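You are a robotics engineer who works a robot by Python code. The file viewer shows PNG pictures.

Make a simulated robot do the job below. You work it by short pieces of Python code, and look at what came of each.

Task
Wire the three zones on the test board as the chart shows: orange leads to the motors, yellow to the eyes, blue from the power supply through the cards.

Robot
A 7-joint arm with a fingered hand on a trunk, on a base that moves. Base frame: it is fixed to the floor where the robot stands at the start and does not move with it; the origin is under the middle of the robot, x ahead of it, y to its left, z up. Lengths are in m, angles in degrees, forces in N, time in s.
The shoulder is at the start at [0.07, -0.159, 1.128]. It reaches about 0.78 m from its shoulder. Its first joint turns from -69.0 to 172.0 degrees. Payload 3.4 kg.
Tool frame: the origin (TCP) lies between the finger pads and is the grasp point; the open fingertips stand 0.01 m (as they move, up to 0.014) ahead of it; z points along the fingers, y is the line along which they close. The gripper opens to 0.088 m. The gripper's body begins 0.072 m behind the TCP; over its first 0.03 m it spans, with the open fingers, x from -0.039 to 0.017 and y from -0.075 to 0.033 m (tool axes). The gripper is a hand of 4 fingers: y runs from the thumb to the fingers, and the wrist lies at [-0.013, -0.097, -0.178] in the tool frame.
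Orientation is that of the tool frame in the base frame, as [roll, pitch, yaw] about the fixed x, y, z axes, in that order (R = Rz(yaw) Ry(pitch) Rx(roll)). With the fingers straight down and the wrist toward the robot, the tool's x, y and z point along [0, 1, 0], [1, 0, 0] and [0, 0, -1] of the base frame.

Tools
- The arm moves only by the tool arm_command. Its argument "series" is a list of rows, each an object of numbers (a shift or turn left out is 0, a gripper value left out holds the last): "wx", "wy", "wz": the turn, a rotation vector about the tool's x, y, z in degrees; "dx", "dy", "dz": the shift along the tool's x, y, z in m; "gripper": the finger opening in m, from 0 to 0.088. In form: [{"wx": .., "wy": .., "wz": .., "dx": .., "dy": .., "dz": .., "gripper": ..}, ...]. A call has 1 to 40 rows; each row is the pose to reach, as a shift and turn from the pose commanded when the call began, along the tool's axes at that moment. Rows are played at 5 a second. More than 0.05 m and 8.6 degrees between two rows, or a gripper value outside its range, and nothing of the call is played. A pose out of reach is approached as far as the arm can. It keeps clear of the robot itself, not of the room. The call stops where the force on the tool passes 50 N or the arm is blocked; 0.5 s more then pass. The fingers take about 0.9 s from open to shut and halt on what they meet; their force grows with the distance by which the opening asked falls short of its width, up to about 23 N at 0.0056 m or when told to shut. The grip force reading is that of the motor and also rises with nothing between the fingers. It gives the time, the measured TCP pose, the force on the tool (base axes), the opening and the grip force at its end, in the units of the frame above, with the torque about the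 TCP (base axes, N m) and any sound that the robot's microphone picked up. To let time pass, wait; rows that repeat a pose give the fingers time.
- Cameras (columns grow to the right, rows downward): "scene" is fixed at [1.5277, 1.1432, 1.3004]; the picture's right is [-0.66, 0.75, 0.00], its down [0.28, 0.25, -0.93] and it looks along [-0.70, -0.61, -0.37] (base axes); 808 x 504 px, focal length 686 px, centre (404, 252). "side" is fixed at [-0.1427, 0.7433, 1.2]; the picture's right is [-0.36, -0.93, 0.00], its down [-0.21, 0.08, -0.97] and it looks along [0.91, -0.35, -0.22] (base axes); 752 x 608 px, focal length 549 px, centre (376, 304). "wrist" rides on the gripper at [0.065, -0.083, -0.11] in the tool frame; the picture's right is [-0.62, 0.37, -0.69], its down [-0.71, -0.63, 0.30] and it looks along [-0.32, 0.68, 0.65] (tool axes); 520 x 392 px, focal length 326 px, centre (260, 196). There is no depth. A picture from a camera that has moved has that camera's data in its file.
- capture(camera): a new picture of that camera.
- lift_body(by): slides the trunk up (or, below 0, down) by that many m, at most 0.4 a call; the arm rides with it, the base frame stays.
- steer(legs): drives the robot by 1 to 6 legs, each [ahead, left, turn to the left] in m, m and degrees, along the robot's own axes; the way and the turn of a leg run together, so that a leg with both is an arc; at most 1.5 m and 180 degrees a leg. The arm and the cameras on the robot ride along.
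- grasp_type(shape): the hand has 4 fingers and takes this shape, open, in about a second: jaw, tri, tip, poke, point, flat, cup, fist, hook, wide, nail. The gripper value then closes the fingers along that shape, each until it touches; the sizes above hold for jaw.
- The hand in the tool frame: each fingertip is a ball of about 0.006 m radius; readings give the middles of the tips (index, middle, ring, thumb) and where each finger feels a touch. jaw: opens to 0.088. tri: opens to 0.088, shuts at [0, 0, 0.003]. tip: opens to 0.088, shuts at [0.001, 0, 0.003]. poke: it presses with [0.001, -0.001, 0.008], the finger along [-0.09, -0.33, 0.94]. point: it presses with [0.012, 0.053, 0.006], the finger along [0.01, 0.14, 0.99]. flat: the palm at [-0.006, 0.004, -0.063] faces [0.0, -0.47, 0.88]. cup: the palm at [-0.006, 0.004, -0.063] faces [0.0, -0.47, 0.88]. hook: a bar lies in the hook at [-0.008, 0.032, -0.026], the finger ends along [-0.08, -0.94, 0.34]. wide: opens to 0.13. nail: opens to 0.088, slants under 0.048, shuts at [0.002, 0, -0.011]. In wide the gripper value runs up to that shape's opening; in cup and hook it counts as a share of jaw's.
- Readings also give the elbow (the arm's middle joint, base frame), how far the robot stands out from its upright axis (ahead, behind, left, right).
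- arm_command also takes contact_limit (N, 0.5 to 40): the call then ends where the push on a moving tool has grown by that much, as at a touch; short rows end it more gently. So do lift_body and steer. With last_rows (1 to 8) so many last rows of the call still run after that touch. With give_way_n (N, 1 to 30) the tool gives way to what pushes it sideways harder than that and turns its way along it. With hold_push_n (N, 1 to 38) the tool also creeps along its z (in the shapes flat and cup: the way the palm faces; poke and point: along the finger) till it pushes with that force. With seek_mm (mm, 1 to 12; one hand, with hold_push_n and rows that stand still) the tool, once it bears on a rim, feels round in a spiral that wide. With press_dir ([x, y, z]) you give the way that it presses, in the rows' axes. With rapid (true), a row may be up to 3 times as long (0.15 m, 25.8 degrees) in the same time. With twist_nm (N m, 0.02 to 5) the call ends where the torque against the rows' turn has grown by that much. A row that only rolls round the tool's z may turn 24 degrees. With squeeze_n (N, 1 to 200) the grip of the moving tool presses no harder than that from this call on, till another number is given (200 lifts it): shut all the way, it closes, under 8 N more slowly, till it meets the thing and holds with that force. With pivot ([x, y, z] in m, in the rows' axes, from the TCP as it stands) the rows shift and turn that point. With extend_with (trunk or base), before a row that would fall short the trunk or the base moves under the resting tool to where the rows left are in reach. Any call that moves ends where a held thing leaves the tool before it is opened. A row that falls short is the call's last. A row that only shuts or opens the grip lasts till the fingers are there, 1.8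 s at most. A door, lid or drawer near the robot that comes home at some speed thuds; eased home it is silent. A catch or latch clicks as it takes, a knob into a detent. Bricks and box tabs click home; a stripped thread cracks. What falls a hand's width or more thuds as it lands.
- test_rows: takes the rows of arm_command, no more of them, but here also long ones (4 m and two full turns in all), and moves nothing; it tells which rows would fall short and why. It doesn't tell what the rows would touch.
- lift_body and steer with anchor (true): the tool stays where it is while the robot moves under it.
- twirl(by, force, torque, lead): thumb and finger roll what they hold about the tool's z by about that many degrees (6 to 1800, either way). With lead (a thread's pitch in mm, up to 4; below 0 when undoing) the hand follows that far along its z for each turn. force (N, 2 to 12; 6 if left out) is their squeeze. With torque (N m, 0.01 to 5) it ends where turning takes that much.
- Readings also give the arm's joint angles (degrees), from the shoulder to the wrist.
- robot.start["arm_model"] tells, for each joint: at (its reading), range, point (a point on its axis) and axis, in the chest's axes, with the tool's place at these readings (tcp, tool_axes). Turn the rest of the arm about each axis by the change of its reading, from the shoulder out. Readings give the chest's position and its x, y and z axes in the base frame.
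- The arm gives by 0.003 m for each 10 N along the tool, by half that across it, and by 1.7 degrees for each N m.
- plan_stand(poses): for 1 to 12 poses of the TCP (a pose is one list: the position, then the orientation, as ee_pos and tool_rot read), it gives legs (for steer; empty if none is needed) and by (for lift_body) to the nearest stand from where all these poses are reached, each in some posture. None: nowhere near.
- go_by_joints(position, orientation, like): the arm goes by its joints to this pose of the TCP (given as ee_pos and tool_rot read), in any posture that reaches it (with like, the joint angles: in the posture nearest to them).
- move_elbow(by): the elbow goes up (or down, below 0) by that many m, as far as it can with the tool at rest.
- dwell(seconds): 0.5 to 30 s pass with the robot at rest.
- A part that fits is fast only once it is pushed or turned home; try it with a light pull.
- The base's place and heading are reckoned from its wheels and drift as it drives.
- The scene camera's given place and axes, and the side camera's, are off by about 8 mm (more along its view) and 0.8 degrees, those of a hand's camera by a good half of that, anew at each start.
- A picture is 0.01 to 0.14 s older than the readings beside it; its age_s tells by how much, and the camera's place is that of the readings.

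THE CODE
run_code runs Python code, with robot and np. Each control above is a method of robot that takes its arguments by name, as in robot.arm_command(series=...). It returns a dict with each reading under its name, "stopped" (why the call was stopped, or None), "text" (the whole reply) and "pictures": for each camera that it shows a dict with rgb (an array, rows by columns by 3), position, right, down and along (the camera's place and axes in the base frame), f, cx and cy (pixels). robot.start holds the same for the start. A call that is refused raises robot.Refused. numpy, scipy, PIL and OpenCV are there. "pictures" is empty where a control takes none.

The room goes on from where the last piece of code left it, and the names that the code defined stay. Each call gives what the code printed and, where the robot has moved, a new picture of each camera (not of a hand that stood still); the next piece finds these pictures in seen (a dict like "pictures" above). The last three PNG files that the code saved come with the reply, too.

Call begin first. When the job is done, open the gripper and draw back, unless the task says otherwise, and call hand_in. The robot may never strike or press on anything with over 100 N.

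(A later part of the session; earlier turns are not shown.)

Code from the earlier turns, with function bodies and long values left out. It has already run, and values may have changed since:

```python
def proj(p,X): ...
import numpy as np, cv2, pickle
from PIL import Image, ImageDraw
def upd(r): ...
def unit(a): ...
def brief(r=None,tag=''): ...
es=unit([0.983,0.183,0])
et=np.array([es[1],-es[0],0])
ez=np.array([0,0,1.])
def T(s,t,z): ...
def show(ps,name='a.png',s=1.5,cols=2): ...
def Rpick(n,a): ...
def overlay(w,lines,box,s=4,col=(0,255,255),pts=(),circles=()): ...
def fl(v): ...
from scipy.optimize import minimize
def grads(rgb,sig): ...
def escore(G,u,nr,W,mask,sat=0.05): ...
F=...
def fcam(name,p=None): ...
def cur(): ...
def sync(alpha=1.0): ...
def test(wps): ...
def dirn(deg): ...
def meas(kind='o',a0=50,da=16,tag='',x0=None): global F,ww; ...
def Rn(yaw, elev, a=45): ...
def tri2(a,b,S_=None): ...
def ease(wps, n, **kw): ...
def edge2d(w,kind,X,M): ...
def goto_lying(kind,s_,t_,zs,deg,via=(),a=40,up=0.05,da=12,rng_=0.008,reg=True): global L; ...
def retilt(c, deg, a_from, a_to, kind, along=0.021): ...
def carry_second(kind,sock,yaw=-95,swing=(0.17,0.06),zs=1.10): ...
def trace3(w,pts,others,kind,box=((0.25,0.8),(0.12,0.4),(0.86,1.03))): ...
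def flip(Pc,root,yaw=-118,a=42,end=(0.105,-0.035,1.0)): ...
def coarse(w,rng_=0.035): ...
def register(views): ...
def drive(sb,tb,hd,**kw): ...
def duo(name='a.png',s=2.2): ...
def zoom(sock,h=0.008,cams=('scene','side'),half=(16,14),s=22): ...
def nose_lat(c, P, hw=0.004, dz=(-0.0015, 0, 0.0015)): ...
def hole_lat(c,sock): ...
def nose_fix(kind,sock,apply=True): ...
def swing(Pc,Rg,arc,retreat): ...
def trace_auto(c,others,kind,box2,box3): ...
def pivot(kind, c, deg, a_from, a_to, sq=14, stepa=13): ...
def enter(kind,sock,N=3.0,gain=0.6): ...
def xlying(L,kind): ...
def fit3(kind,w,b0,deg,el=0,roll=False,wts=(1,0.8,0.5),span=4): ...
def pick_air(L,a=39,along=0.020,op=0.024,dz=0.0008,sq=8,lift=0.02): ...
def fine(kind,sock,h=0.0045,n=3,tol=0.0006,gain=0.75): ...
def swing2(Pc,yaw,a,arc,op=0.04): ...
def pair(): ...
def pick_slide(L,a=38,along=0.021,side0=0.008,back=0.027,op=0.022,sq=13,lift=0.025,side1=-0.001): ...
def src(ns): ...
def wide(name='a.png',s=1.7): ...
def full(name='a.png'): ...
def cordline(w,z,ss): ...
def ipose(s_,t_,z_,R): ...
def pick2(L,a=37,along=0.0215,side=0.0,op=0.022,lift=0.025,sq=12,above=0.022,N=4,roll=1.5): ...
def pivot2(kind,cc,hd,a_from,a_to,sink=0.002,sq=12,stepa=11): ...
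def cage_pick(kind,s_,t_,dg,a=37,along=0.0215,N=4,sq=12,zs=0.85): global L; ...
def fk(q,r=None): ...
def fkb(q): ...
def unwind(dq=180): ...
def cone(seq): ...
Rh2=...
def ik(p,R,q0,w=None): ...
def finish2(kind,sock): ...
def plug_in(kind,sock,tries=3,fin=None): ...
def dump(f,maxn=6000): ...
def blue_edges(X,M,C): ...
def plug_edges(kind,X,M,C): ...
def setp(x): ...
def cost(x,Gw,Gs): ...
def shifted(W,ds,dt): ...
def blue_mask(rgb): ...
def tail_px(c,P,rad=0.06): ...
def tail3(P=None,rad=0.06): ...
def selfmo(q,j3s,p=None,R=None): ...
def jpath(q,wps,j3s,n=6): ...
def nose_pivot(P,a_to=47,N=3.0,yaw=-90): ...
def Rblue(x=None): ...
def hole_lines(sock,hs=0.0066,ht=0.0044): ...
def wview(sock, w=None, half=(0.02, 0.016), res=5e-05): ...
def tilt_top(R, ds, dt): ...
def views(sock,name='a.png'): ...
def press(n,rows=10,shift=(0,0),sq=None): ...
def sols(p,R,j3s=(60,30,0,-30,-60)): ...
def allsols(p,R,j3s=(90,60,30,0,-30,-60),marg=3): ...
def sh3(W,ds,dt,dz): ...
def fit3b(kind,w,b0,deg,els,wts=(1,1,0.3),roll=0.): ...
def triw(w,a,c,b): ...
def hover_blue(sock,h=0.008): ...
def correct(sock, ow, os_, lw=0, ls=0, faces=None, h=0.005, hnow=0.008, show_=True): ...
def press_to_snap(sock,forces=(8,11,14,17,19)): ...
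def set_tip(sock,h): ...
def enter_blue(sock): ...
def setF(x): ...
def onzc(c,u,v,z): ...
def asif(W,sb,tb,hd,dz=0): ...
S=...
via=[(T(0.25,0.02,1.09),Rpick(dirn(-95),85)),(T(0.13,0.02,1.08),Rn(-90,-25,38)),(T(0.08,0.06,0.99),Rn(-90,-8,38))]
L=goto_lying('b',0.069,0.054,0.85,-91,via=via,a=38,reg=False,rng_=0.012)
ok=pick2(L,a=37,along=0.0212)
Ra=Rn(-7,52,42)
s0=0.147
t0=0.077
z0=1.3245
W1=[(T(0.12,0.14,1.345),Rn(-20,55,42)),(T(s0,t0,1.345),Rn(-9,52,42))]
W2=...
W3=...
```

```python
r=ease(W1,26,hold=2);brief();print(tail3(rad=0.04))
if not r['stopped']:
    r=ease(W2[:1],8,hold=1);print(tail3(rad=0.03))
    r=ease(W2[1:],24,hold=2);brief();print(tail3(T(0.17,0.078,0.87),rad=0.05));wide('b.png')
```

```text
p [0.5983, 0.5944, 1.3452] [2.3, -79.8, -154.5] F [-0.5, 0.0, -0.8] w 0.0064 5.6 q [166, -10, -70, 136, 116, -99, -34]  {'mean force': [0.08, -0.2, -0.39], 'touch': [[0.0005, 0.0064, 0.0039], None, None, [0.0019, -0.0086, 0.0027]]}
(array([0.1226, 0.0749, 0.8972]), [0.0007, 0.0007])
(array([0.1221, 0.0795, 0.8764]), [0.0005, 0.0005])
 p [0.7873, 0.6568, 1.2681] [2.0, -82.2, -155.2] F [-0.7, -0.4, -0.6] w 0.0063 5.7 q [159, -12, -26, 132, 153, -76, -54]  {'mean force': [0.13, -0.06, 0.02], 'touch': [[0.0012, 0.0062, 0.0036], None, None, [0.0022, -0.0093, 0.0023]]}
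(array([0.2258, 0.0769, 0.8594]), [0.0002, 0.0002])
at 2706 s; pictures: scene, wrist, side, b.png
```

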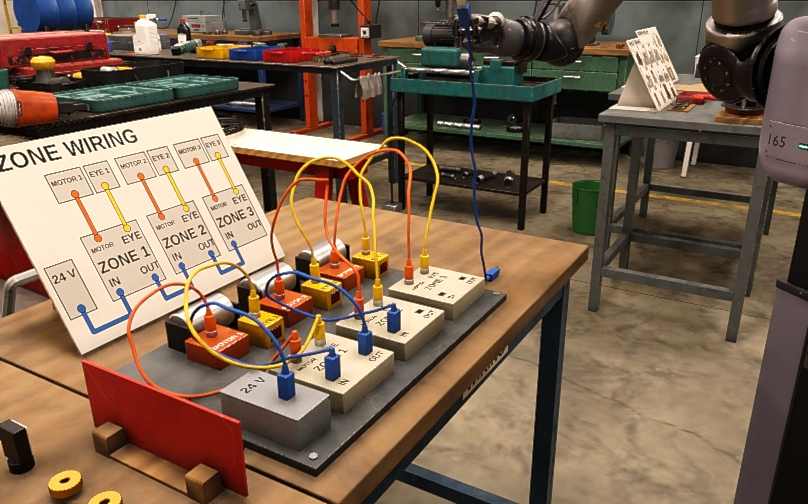

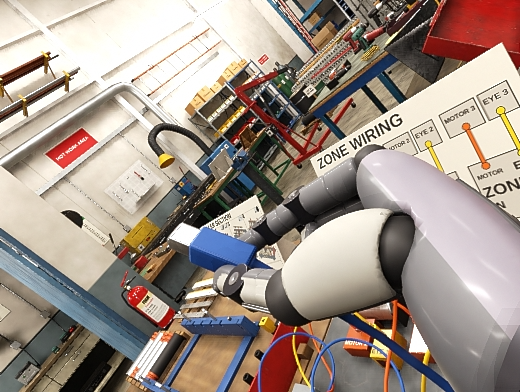

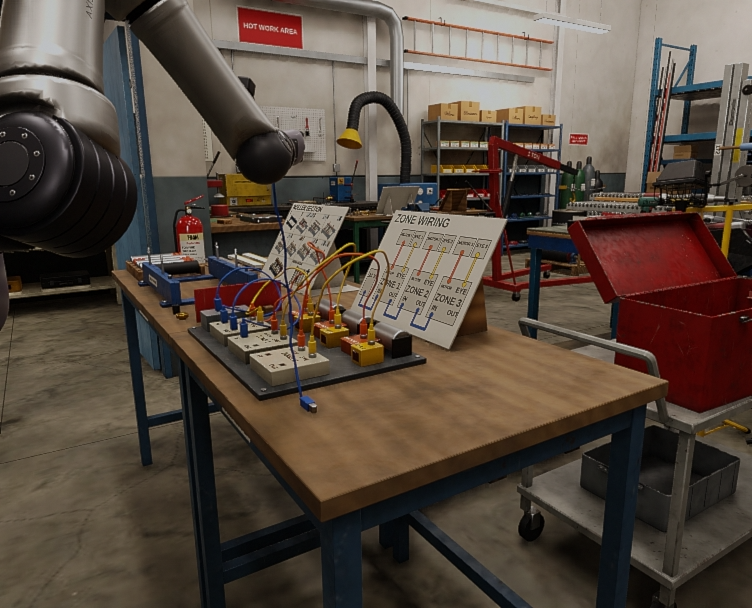

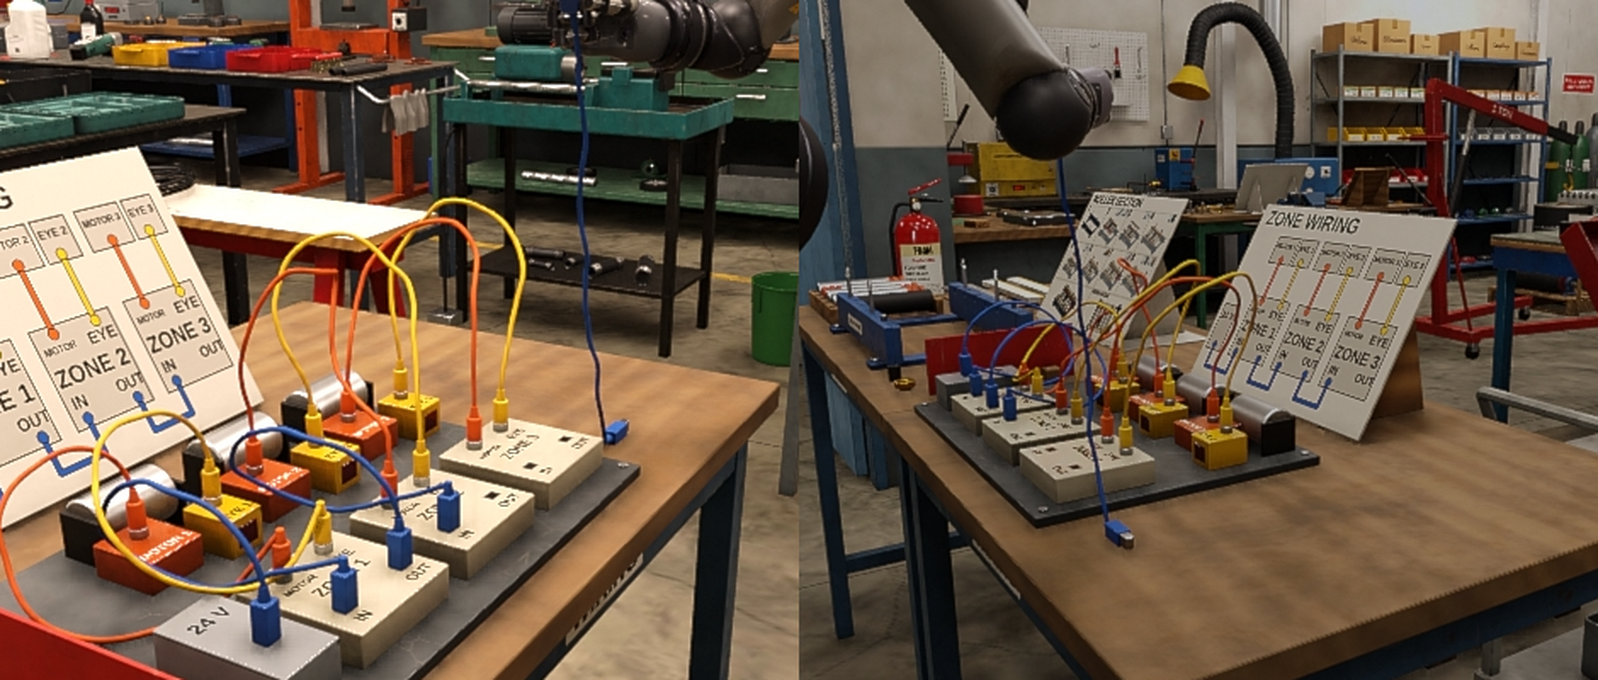

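```python
P=T(0.222,0.077,0.857);ims=[]
for nm in('side','scene'):
    c=fcam(nm);u=proj(c,P).astype(int);box=(u[0]-22,u[1]-18,u[0]+22,u[1]+18)
    ims.append(np.clip(255*(overlay(c,[],box,16)/255.)**0.7,0,255).astype(np.uint8))
show(ims,s=1)
```

```text
at 2706 s; pictures: a.png
```

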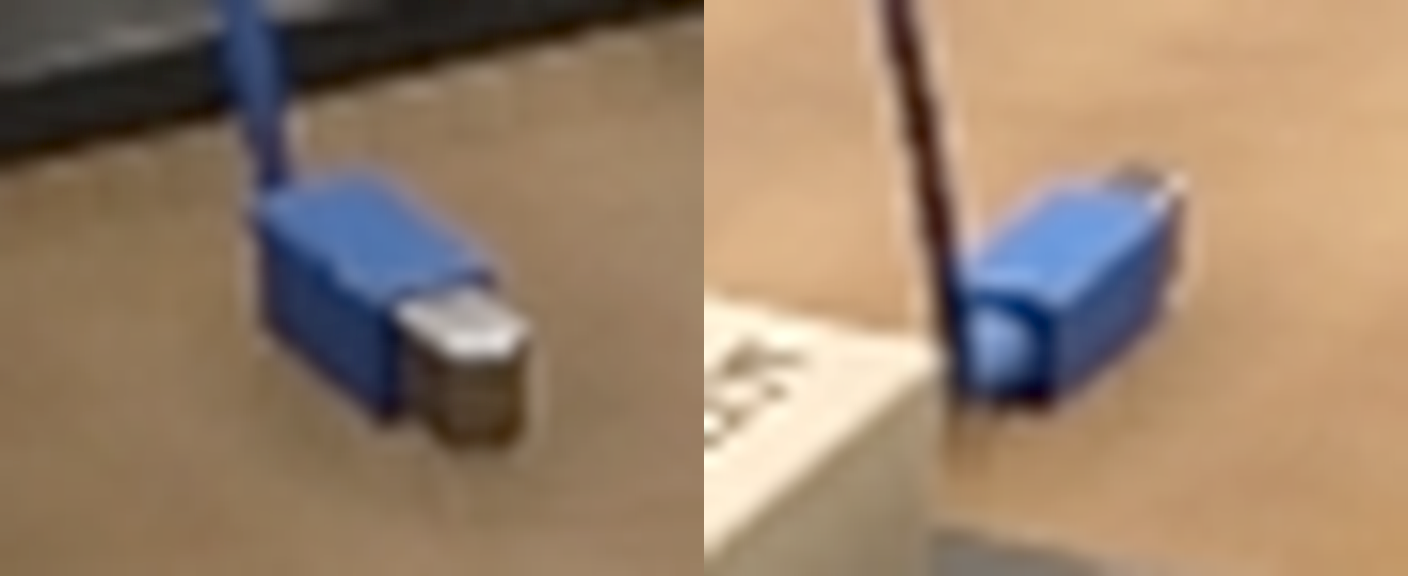

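```python
W=[(T(0.30,t0,1.285),Ra),(T(0.255,t0,1.31),Ra),(T(0.24,t0,1.324),Ra)];W2_=[(T(0.235,t0,1.34),Ra),(T(0.16,t0,1.345),Rn(-9,52,42))];print(test(W+W2_))
r=ease(W,22,hold=6);print(tail3(rad=0.05))
r=ease(W2_,24,hold=3);brief();P=tail3(rad=0.05)[0];print(P)
def hangfit(P):
    cams=[fcam('side'),fcam('scene')];out=[];ims=[]
    for c in cams:
        G=grads(c['rgb'],0.6);best=[]
        for psi in range(0,180,15):
            y=dirn(psi);M=np.array([np.cross(y,-ez),y,-ez]).T
            f=lambda x:-escore(G,*edge2d(c,'b',T(*P)-0.0145*ez+x[0]*1e-3*np.array(c['right'])+x[1]*1e-3*ez,M),None)
            x=min(([a,b] for a in np.arange(-4,4.1,1) for b in np.arange(-3,3.1,1)),key=f);o=minimize(f,x,method='Nelder-Mead',options=dict(initial_simplex=[x,[x[0]+.5,x[1]],[x[0],x[1]+.5]],xatol=0.05,fatol=0.02));best.append(round(-o.fun,1))
        print(best);u=proj(c,T(*P)-0.005*ez).astype(int);ims.append(np.clip(255*(overlay(c,[],(u[0]-14,u[1]-22,u[0]+14,u[1]+22),18)/255.)**0.65,0,255).astype(np.uint8))
        v=unit((T(*P)-c['position'])*[1,1,0]);print(' view dir deg',np.degrees(np.arctan2(v@et,v@es)).round(1),'mm/px',np.linalg.norm(T(*P)-c['position'])/c['f']*1e3)
    show(ims,s=1)
hangfit(P)
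```

```text
ok
(array([0.1975, 0.077 , 0.8801]), [0.0007, 0.0007])
 p [0.6117, 0.5968, 1.3437] [0.3, -79.8, -152.8] F [0.0, -0.7, -0.1] w 0.0058 5.1 q [165, -11, -68, 137, 118, -97, -33]  {'mean force': [-0.05, 0.22, -0.38], 'touch': [[0.0009, 0.0061, 0.0044], None, None, [0.0017, -0.0096, 0.0036]]}
[0.1418 0.0769 0.8966]
[np.float64(82.5), np.float64(76.3), np.float64(69.8), np.float64(74.5), np.float64(70.8), np.float64(72.0), np.float64(79.2), np.float64(84.7), np.float64(79.3), np.float64(80.6), np.float64(73.8), np.float64(76.1)]
 view dir deg 26.0 mm/px 1.474021172031637
[np.float64(95.5), np.float64(82.4), np.float64(77.0), np.float64(87.5), np.float64(98.8), np.float64(97.6), np.float64(88.9), np.float64(76.1), np.float64(76.2), np.float64(86.9), np.float64(96.6), np.float64(98.1)]
 view dir deg 158.5 mm/px 1.7885047342738118
at 2718 s; pictures: scene, wrist, side, a.png
```

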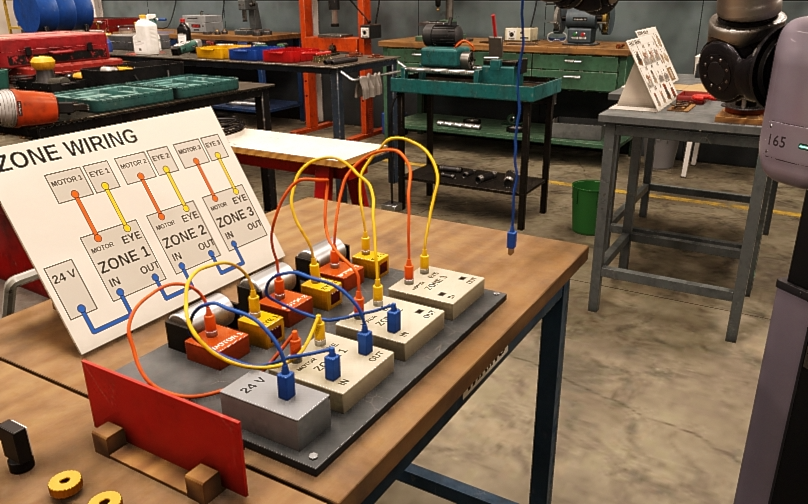

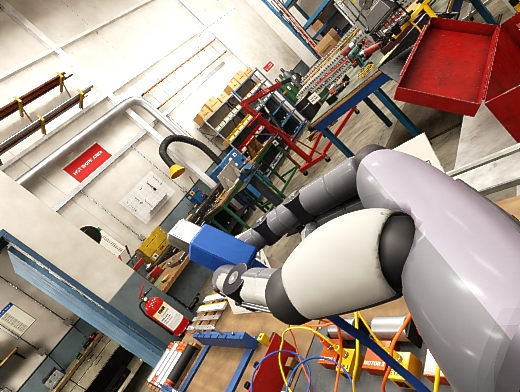

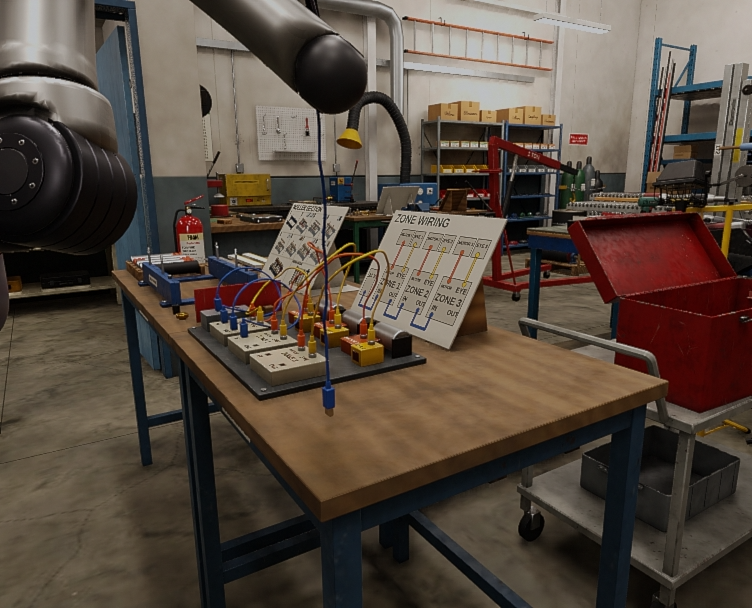

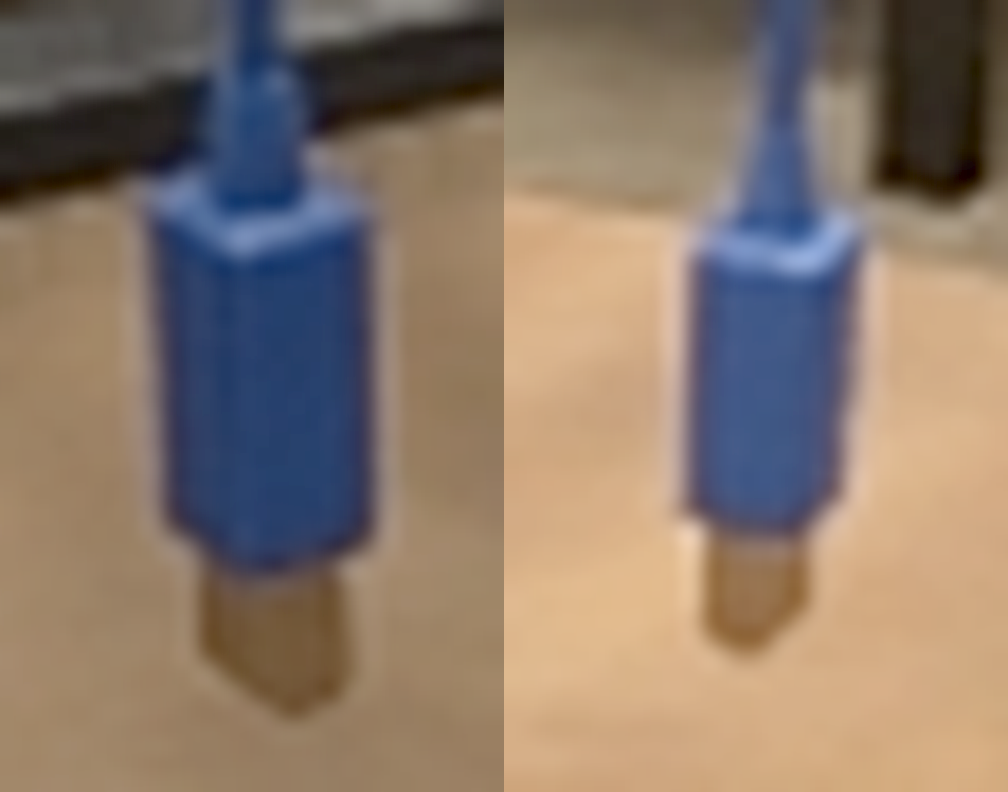

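```python
Ra=Rn(-7,52,42);s0=0.215;t0=0.035;z0=1.3245
W1=[(T(s0,t0,1.345),Ra)];W2=[(T(s0,t0,z0),Ra),(T(s0,t0+0.05,z0-0.003),Ra),(T(s0,t0+0.11,z0-0.0145),Ra),(T(s0,t0+0.14,z0-0.035),Ra),(T(s0,t0+0.155,z0-0.075),Ra)]
W3=[(T(0.25,0.15,1.21),Rn(-10,44,42)),(T(0.33,0.09,1.18),Rn(-15,35,42)),(T(0.39,0.07,1.145),Rn(-30,15,42)),(T(0.42,0.06,1.115),Rn(-55,-10,42)),(T(0.44,0.058,1.08),Rn(-80,-42,45)),(T(0.453,0.065,1.04),Rn(-88,-70,45)),(T(0.461,0.07,0.995),Rn(-90,-90,45)),(T(0.465,0.078,0.965),Rn(-90,-90,58))]
print(test(W1+W2));print(test(W1+W2+W3+[(T(0.465,0.081,0.905),Rn(-90,-90,64))]))
```

```text
would fall short: row 1, 2 (row 1: the arm would meet the robot's body; short by 0.032 m and 1.0 degrees; another posture of the arm reaches the last pose; with extend_with the robot looks for a place from which the rows are in reach)

would fall short: row 1, 2 (row 1: the arm would meet the robot's body; short by 0.032 m and 1.0 degrees; another posture of the arm reaches the last pose; with extend_with the robot looks for a place from which the rows are in reach)
at 2718 s; pictures: scene, wrist, side
```

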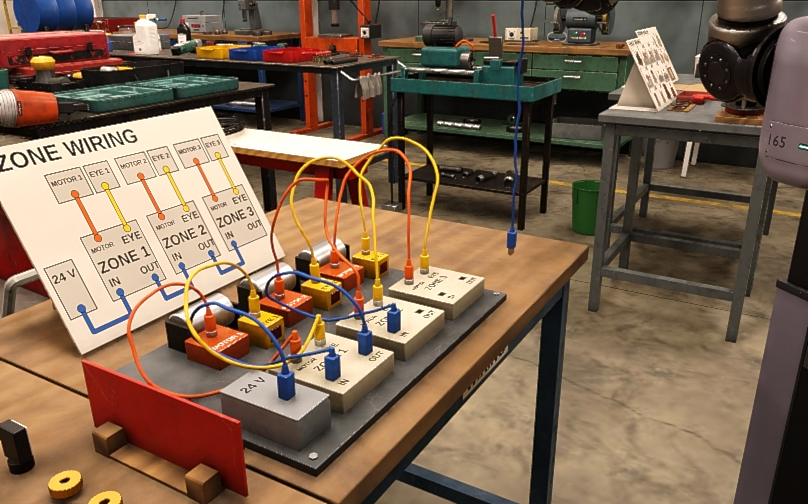

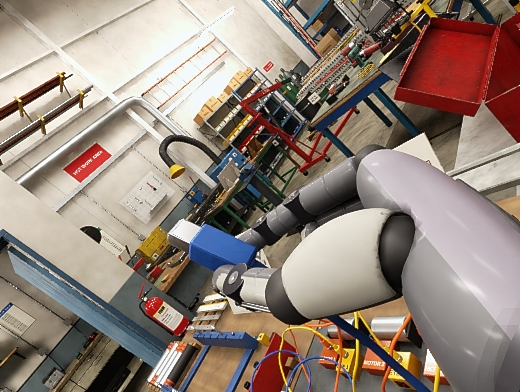

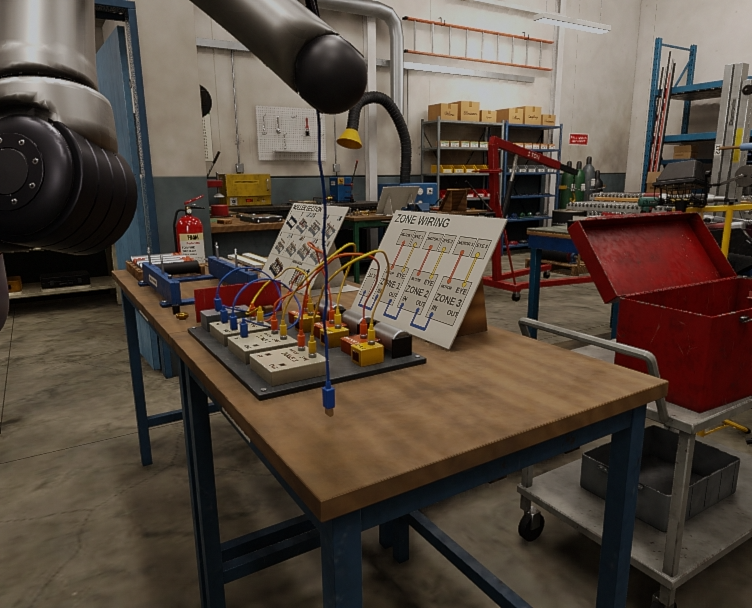

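```python
Ra=Rn(-13,52,42);s0=0.205;t0=0.062
def at(d,dz): return (T(s0+0.12*d,t0+d,z0-dz),Ra)
W1=[(T(s0,t0,1.345),Ra)];W2=[at(0,0),at(0.05,0.003),at(0.11,0.0145),at(0.14,0.035),at(0.155,0.075)]
W3[0]=(T(0.26,0.17,1.21),Rn(-13,44,42))
tx=test(W1+W2+W3+[(T(0.465,0.081,0.905),Rn(-90,-90,64))]);print(tx)
if tx=='ok':
    r=ease(W1,16,hold=1);r=ease(W2[:1],8,hold=1);print(tail3(rad=0.03))
    r=ease(W2[1:],24,hold=2);brief();P=tail3(T(0.195,0.11,0.865),rad=0.05)[0];print(P)
    ims=[]
    for nm in('side','scene'):
        c=fcam(nm);u=proj(c,T(*P)).astype(int);box=(u[0]-22,u[1]-18,u[0]+22,u[1]+18)
        ims.append(np.clip(255*(overlay(c,[],box,16)/255.)**0.7,0,255).astype(np.uint8))
    show(ims,s=1)
```

```text
ok
(array([0.1872, 0.0632, 0.8791]), [0.0009, 0.0009])
 p [0.7162, 0.4851, 1.2508] [0.1, -80.3, -148.5] F [0.2, -0.1, -1.4] w 0.0071 5.3 q [141, 12, -51, 105, 131, -93, -38]  {'mean force': [0.01, -0.08, 0.04], 'touch': [[0.0012, 0.0047, 0.0035], None, None, [0.002, -0.009, 0.0028]]}
[0.1966 0.1101 0.8665]
at 2730 s; pictures: scene, wrist, side, a.png
```

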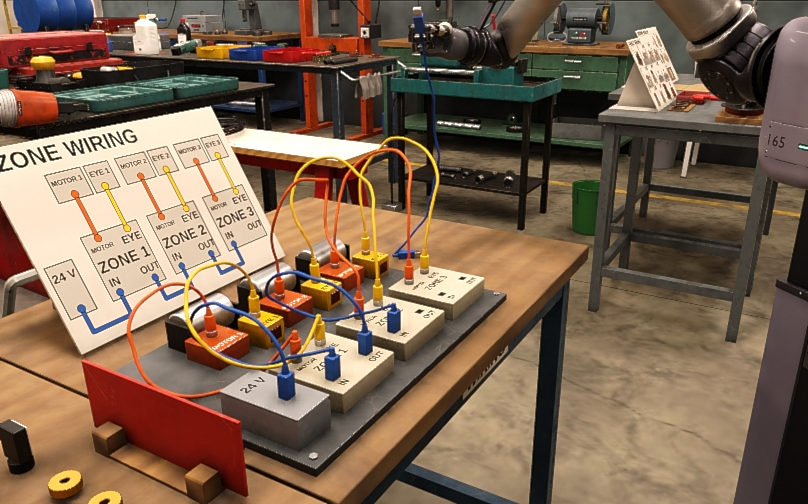

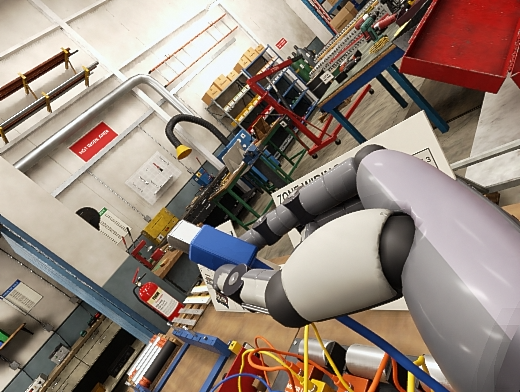

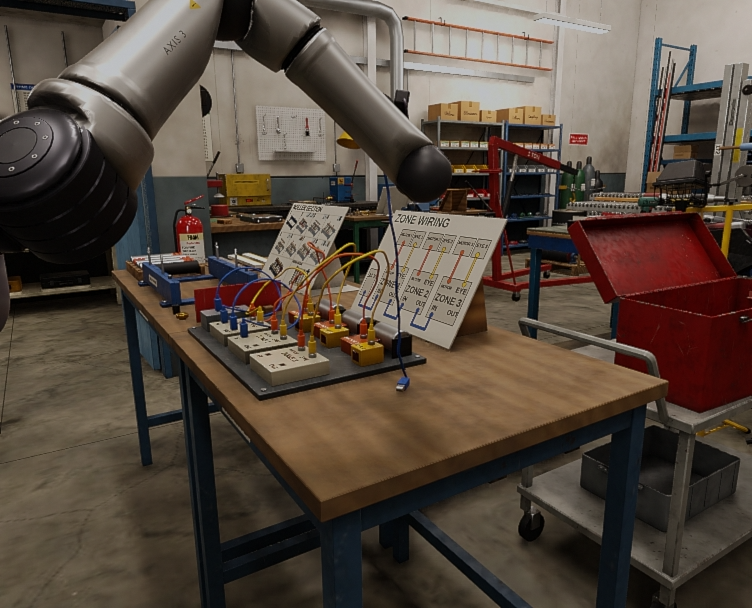

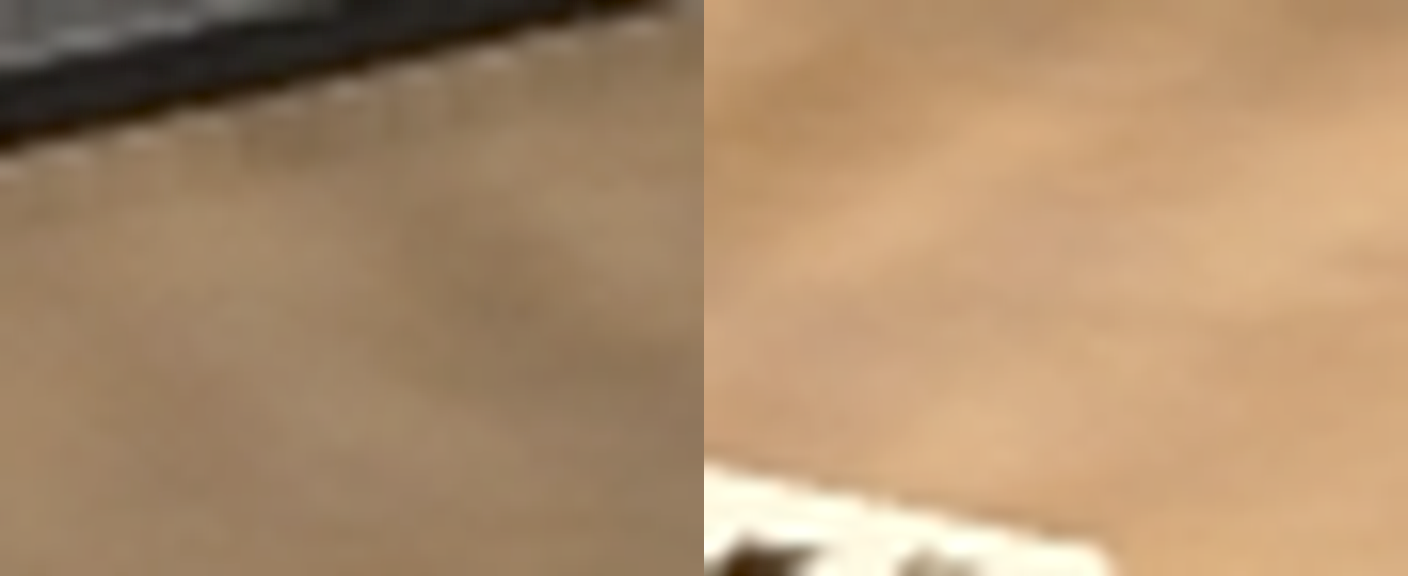

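```python
def tailzoom(P,rad=0.03):
    P=tail3(T(*P),rad=rad)[0];print(P);ims=[]
    for nm in('side','scene'):
        c=fcam(nm);u=proj(c,T(*P)).astype(int);box=(u[0]-22,u[1]-18,u[0]+22,u[1]+18)
        ims.append(np.clip(255*(overlay(c,[],box,16)/255.)**0.7,0,255).astype(np.uint8))
    show(ims,s=1);return P
print(tri2((404,254),(403,383)))
P=tailzoom(tri2((404,254),(403,383))[0],0.02)
```

```text
(array([0.2129, 0.2565, 0.8569]), [0.0007, 0.0007])
[0.2152 0.2601 0.8572]
at 2730 s; pictures: a.png
```

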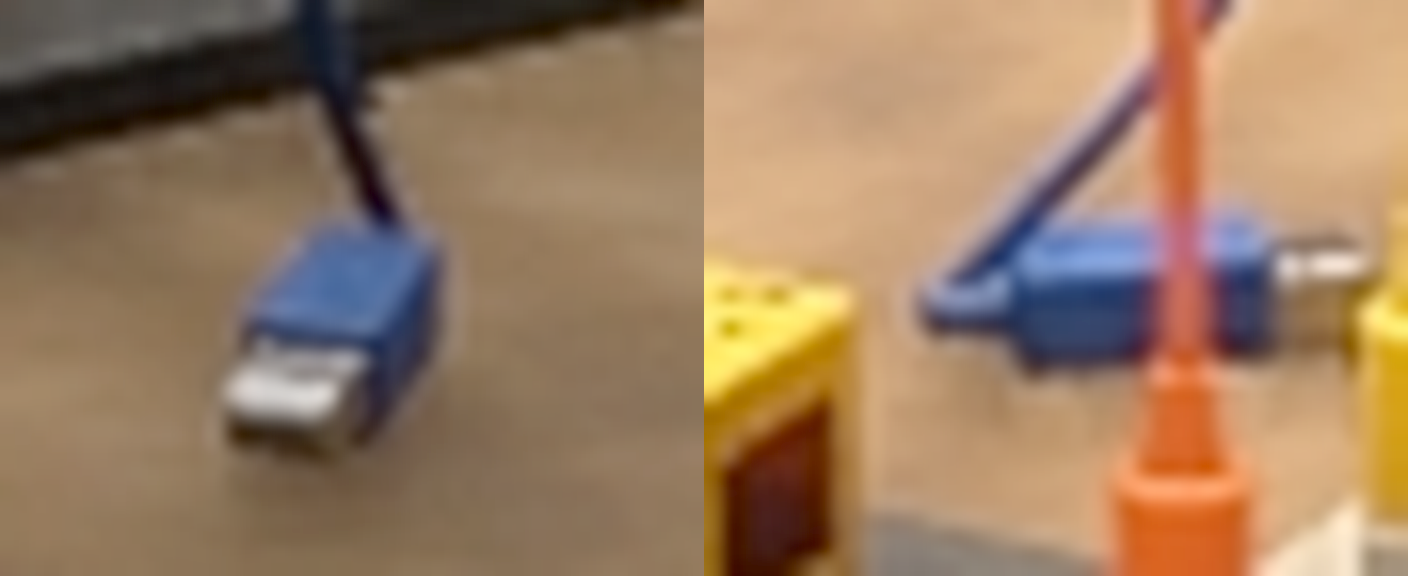

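```python
W=[(T(0.225,0.245,1.29),Rn(-15,52,42)),(T(0.222,0.25,1.322),Rn(-20,52,42))]
W2_=[(T(0.21,0.24,1.342),Rn(-22,52,42)),(T(0.15,0.15,1.345),Rn(-35,50,42)),(T(0.095,0.08,1.345),Rn(-45,48,42))];tx=test(W+W2_);print(tx)
if tx=='ok':
    r=ease(W,16,hold=6);print(tail3(rad=0.05))
    r=ease(W2_,32,hold=3);brief();P=tail3(rad=0.05)[0];print(P);hangfit(P);im=meas('b',a0=55,x0=F['x']+[12,0,0,0,0,0])
```

```text
ok
(array([0.1965, 0.2403, 0.8781]), [0.0001, 0.0001])
 p [0.549, 0.5737, 1.3452] [-0.6, -83.8, -116.0] F [0.4, 0.5, 0.1] w 0.0078 5.5 q [169, 17, -67, 104, 83, -115, -31]  {'mean force': [0.27, -0.26, -0.45], 'touch': [[0.0009, 0.0064, 0.0041], None, None, [0.001, -0.009, 0.0032]]}
[0.0829 0.0954 0.8944]
[np.float64(87.0), np.float64(72.9), np.float64(66.2), np.float64(74.5), np.float64(81.5), np.float64(84.1), np.float64(86.2), np.float64(85.4), np.float64(73.8), np.float64(89.1), np.float64(88.7), np.float64(88.3)]
 view dir deg 29.4 mm/px 1.4025544559462162
[np.float64(23.7), np.float64(65.7), np.float64(61.6), np.float64(22.2), np.float64(22.5), np.float64(42.5), np.float64(23.4), np.float64(62.1), np.float64(61.5), np.float64(70.9), np.float64(22.5), np.float64(40.0)]
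 view dir deg 158.7 mm/px 1.8742276280341847
 [59.6 -1.   0.2 24.4 -0.8 -1.8] 77 tip [0.107  0.066  1.3777] n s,t,z [ 0.305 -0.275  0.912]
at 2743 s; pictures: scene, wrist, side, a.png
```

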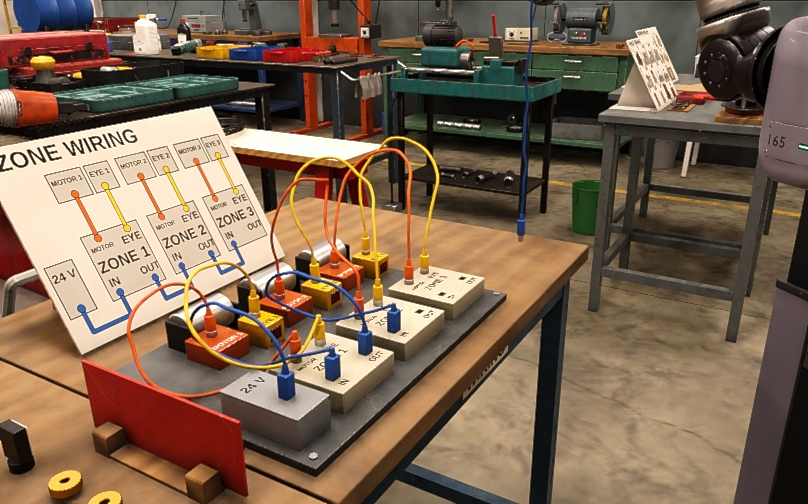

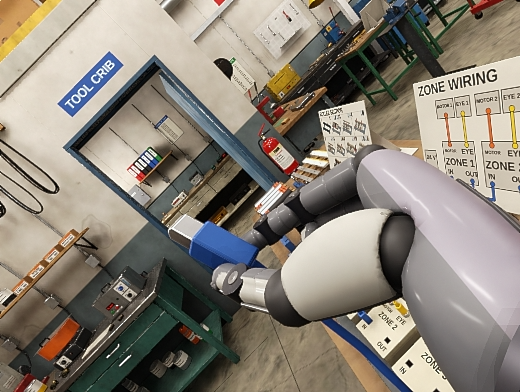

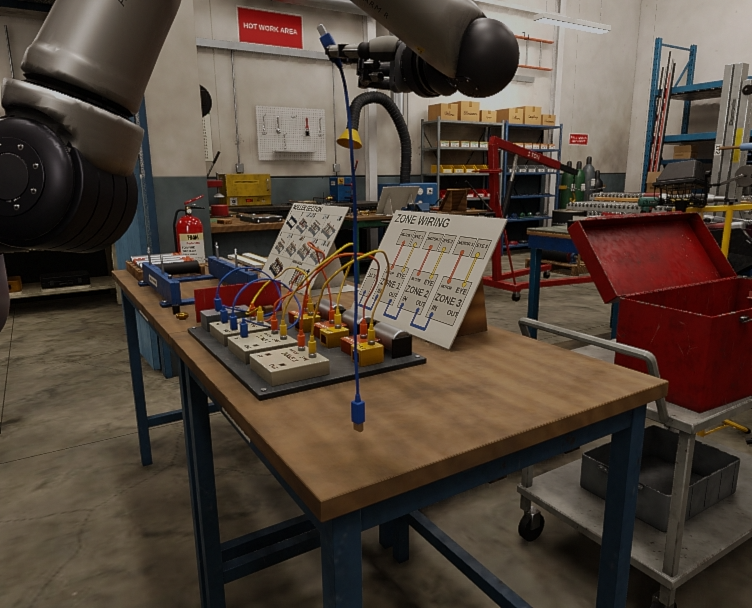

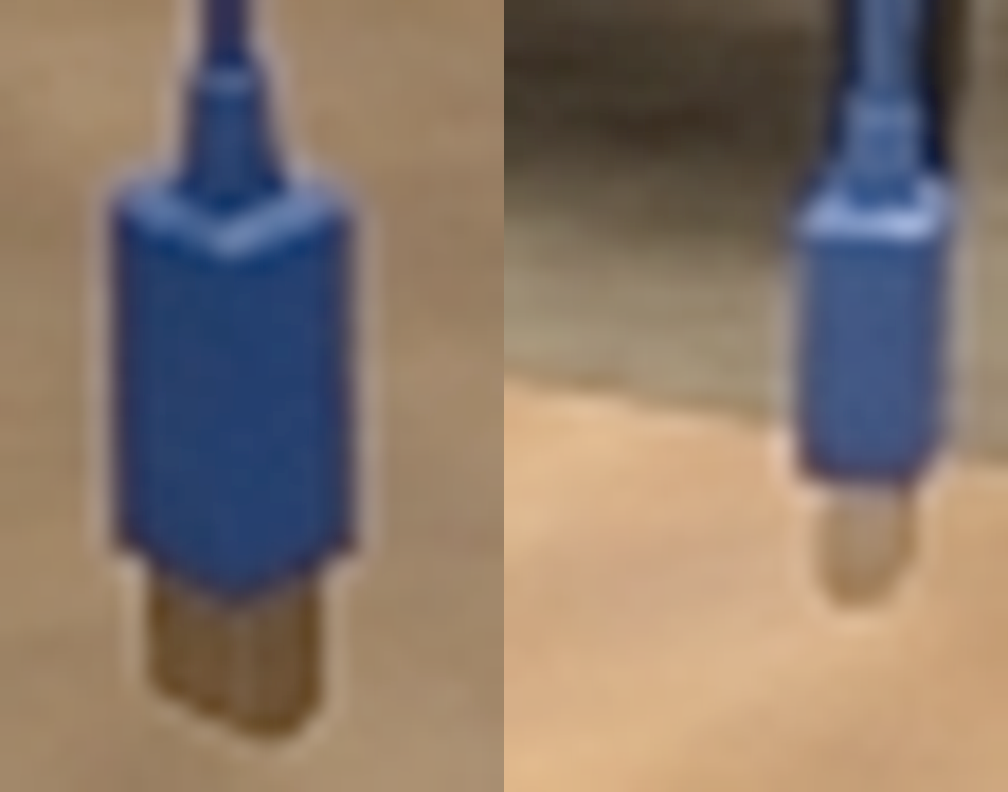

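```python
def hangzoom(n=4,dt=0.5):
    rows=[[],[]]
    for i in range(n):
        for k,nm in enumerate(('side','scene')):
            c=fcam(nm);u=tail_px(c,cur()[0]-0.45*ez,0.06).astype(int);rows[k].append(np.clip(255*(overlay(c,[],(u[0]-11,u[1]-15,u[0]+11,u[1]+21),14)/255.)**0.65,0,255).astype(np.uint8))
        if i<n-1: upd(robot.dwell(seconds=dt))
    show(rows[0]+rows[1],s=1,cols=n)
hangzoom(5)
```

```text
at 2747 s; pictures: scene, wrist, side, a.png
```

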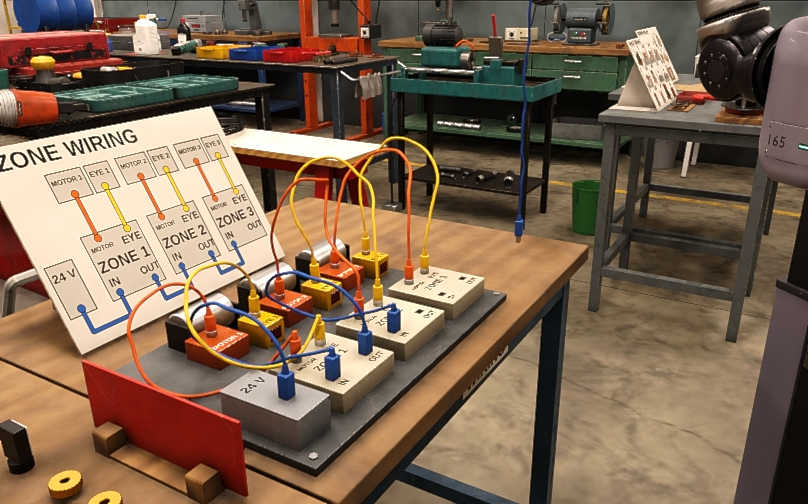

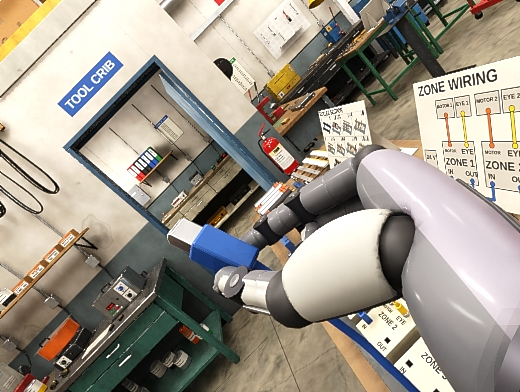

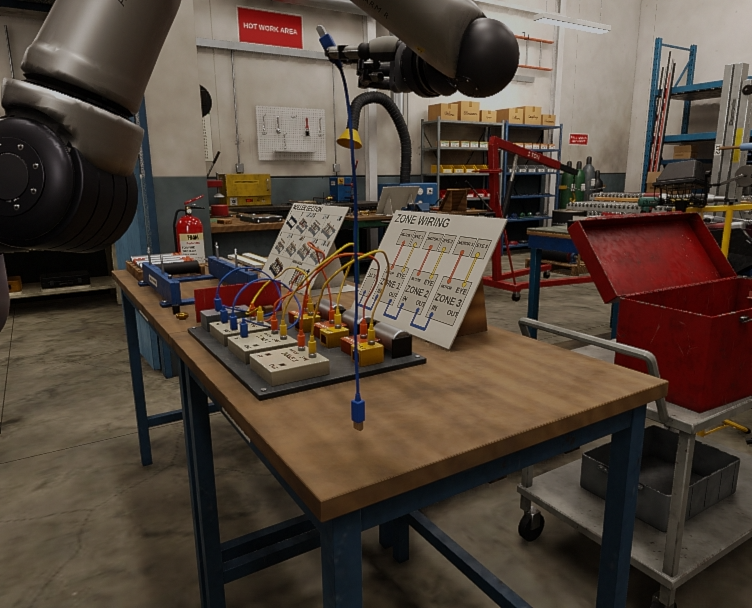

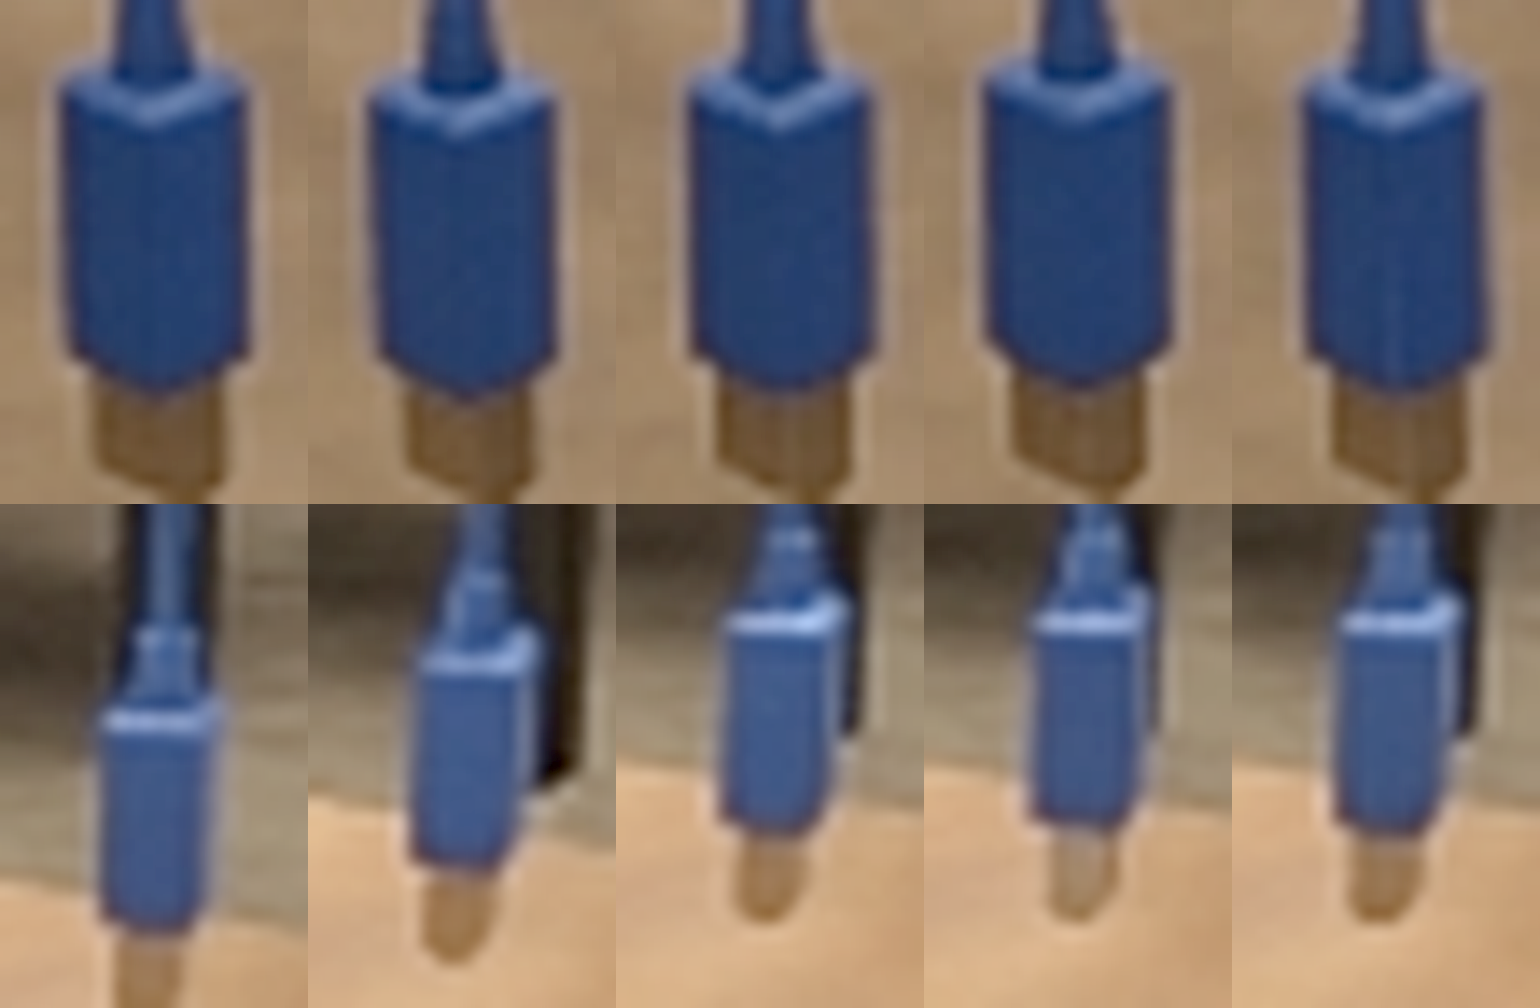

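```python
Ra=Rn(-40,48,42);s0=0.15;t0=0.055;z0=1.3255;dd=dirn(68)
def at(d,slack): return (T(s0,t0,0.85+np.sqrt((z0-0.85+0.002-slack)**2-d**2))+d*dd,Ra)
W1=[(T(s0,t0,1.343),Ra)];W2=[at(0,0.002),at(0.05,0.002),at(0.10,0.003),at(0.14,0.004),at(0.19,0.008)]
tx=test(W1+W2);print(tx)
if tx=='ok':
    r=ease(W1,18,hold=2);P=tail3(rad=0.04)[0];print(P);z0=1.343-(P[2]-0.877);print('z0',z0)
    W2=[at(0,0.0035),at(0.05,0.0035),at(0.10,0.004),at(0.14,0.005),at(0.19,0.009)]
    r=ease(W2[:1],8,hold=2);P=tail3(rad=0.03)[0];print(P)
    r=ease(W2[1:4],20,hold=1);brief();P=tailzoom(P+[0.01,0.03,-0.005],0.05)
```

```text
ok
[0.1306 0.0617 0.894 ]
z0 1.3259605844243256
[0.1345 0.0678 0.8767]
 p [0.6851, 0.5088, 1.3018] [2.4, -84.0, -123.8] F [0.6, 0.4, -0.8] w 0.0092 5.4 q [151, 25, -48, 85, 97, -100, -28]  {'touch': [[0.0008, 0.006, 0.0027], None, None, [0.0005, -0.0093, 0.0024]]}
[0.1524 0.1466 0.8651]
at 2758 s; pictures: scene, wrist, side, a.png
```

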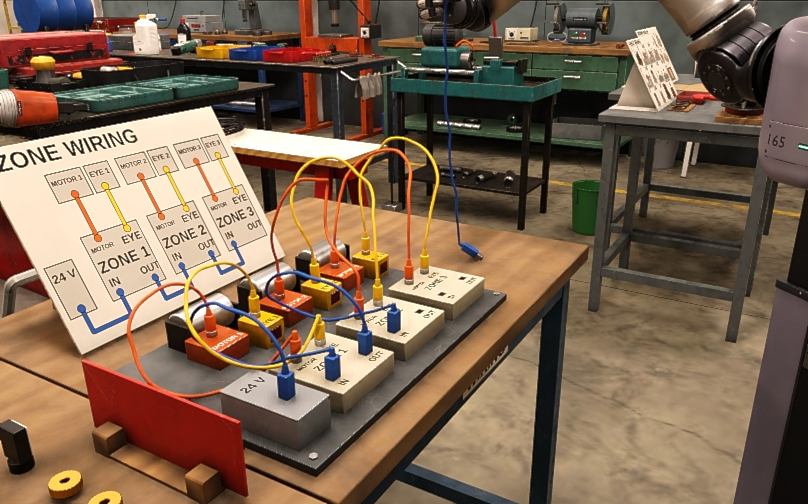

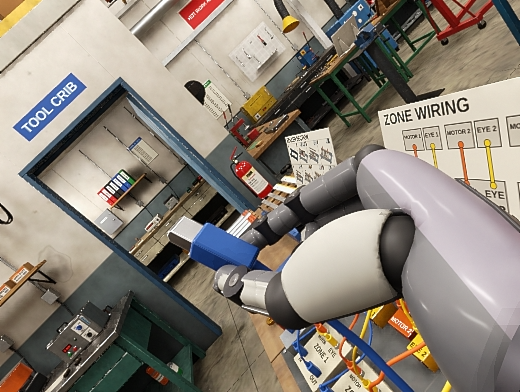

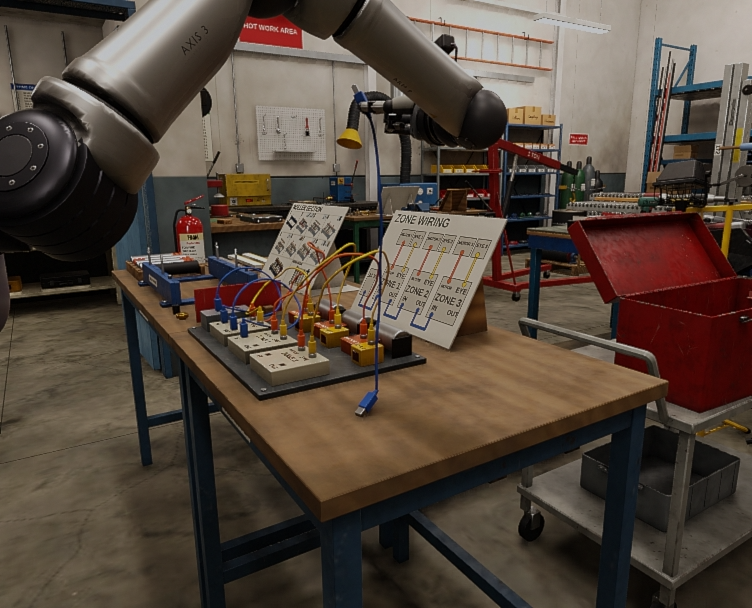

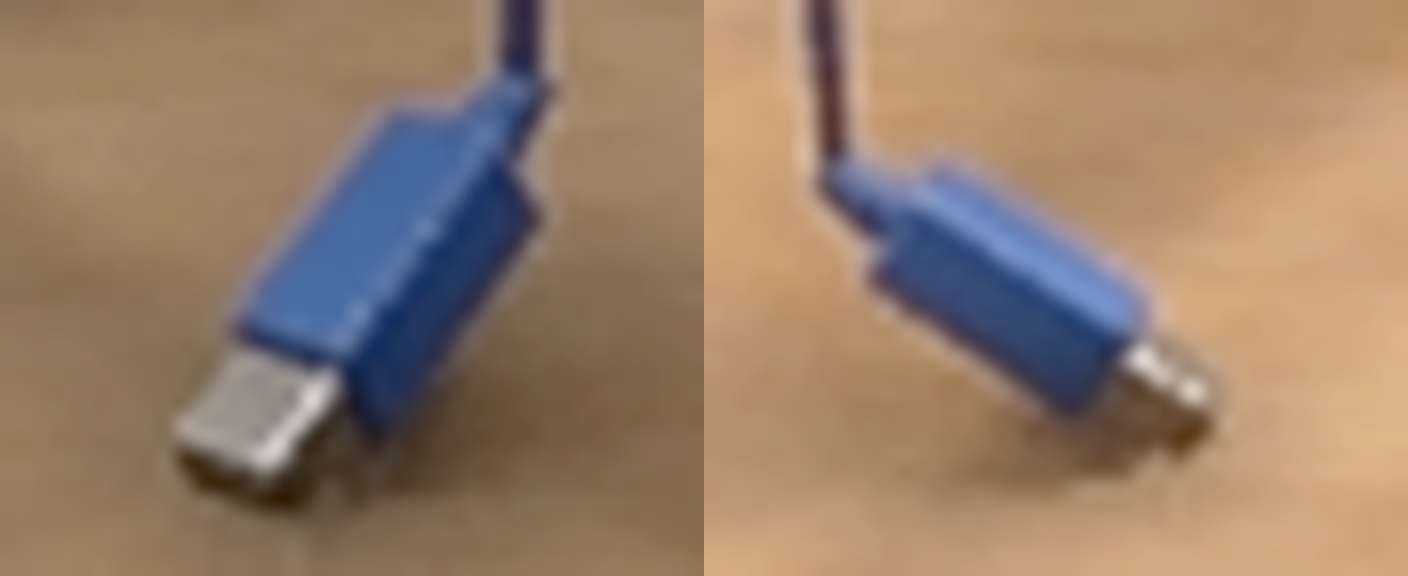

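```python
WA=[(T(0.225,0.165,1.272),Rn(-38,46,42)),(T(0.27,0.125,1.235),Rn(-35,40,42)),(T(0.33,0.085,1.185),Rn(-35,30,42))]
WB=[(T(0.38,0.06,1.135),Rn(-42,12,42)),(T(0.41,0.05,1.10),Rn(-60,-14,42)),(T(0.43,0.05,1.065),Rn(-80,-45,45)),(T(0.448,0.06,1.03),Rn(-88,-72,45)),(T(0.46,0.07,0.99),Rn(-90,-90,47)),(T(0.465,0.078,0.965),Rn(-90,-90,60))]
tx=test(WA+WB+[(T(0.465,0.081,0.905),Rn(-90,-90,68))]);print(tx)
r=ease(WA,22,hold=1);brief();P=tailzoom(P+[0.005,0.0,-0.008],0.04);wide('b.png')
print(test(WB+[(T(0.465,0.081,0.905),Rn(-90,-90,68))]))
```

```text
ok
 p [0.7747, 0.6438, 1.1844] [-179.5, -78.1, 53.5] F [0.5, -0.3, -0.7] w 0.0093 5.5 q [146, 2, -36, 114, 111, -83, -57]  {'touch': [[0.001, 0.0058, 0.0043], None, None, [0.0011, -0.0087, 0.0027]]}
[0.1559 0.1588 0.8571]
ok
at 2763 s; pictures: scene, wrist, side, a.png, b.png
```

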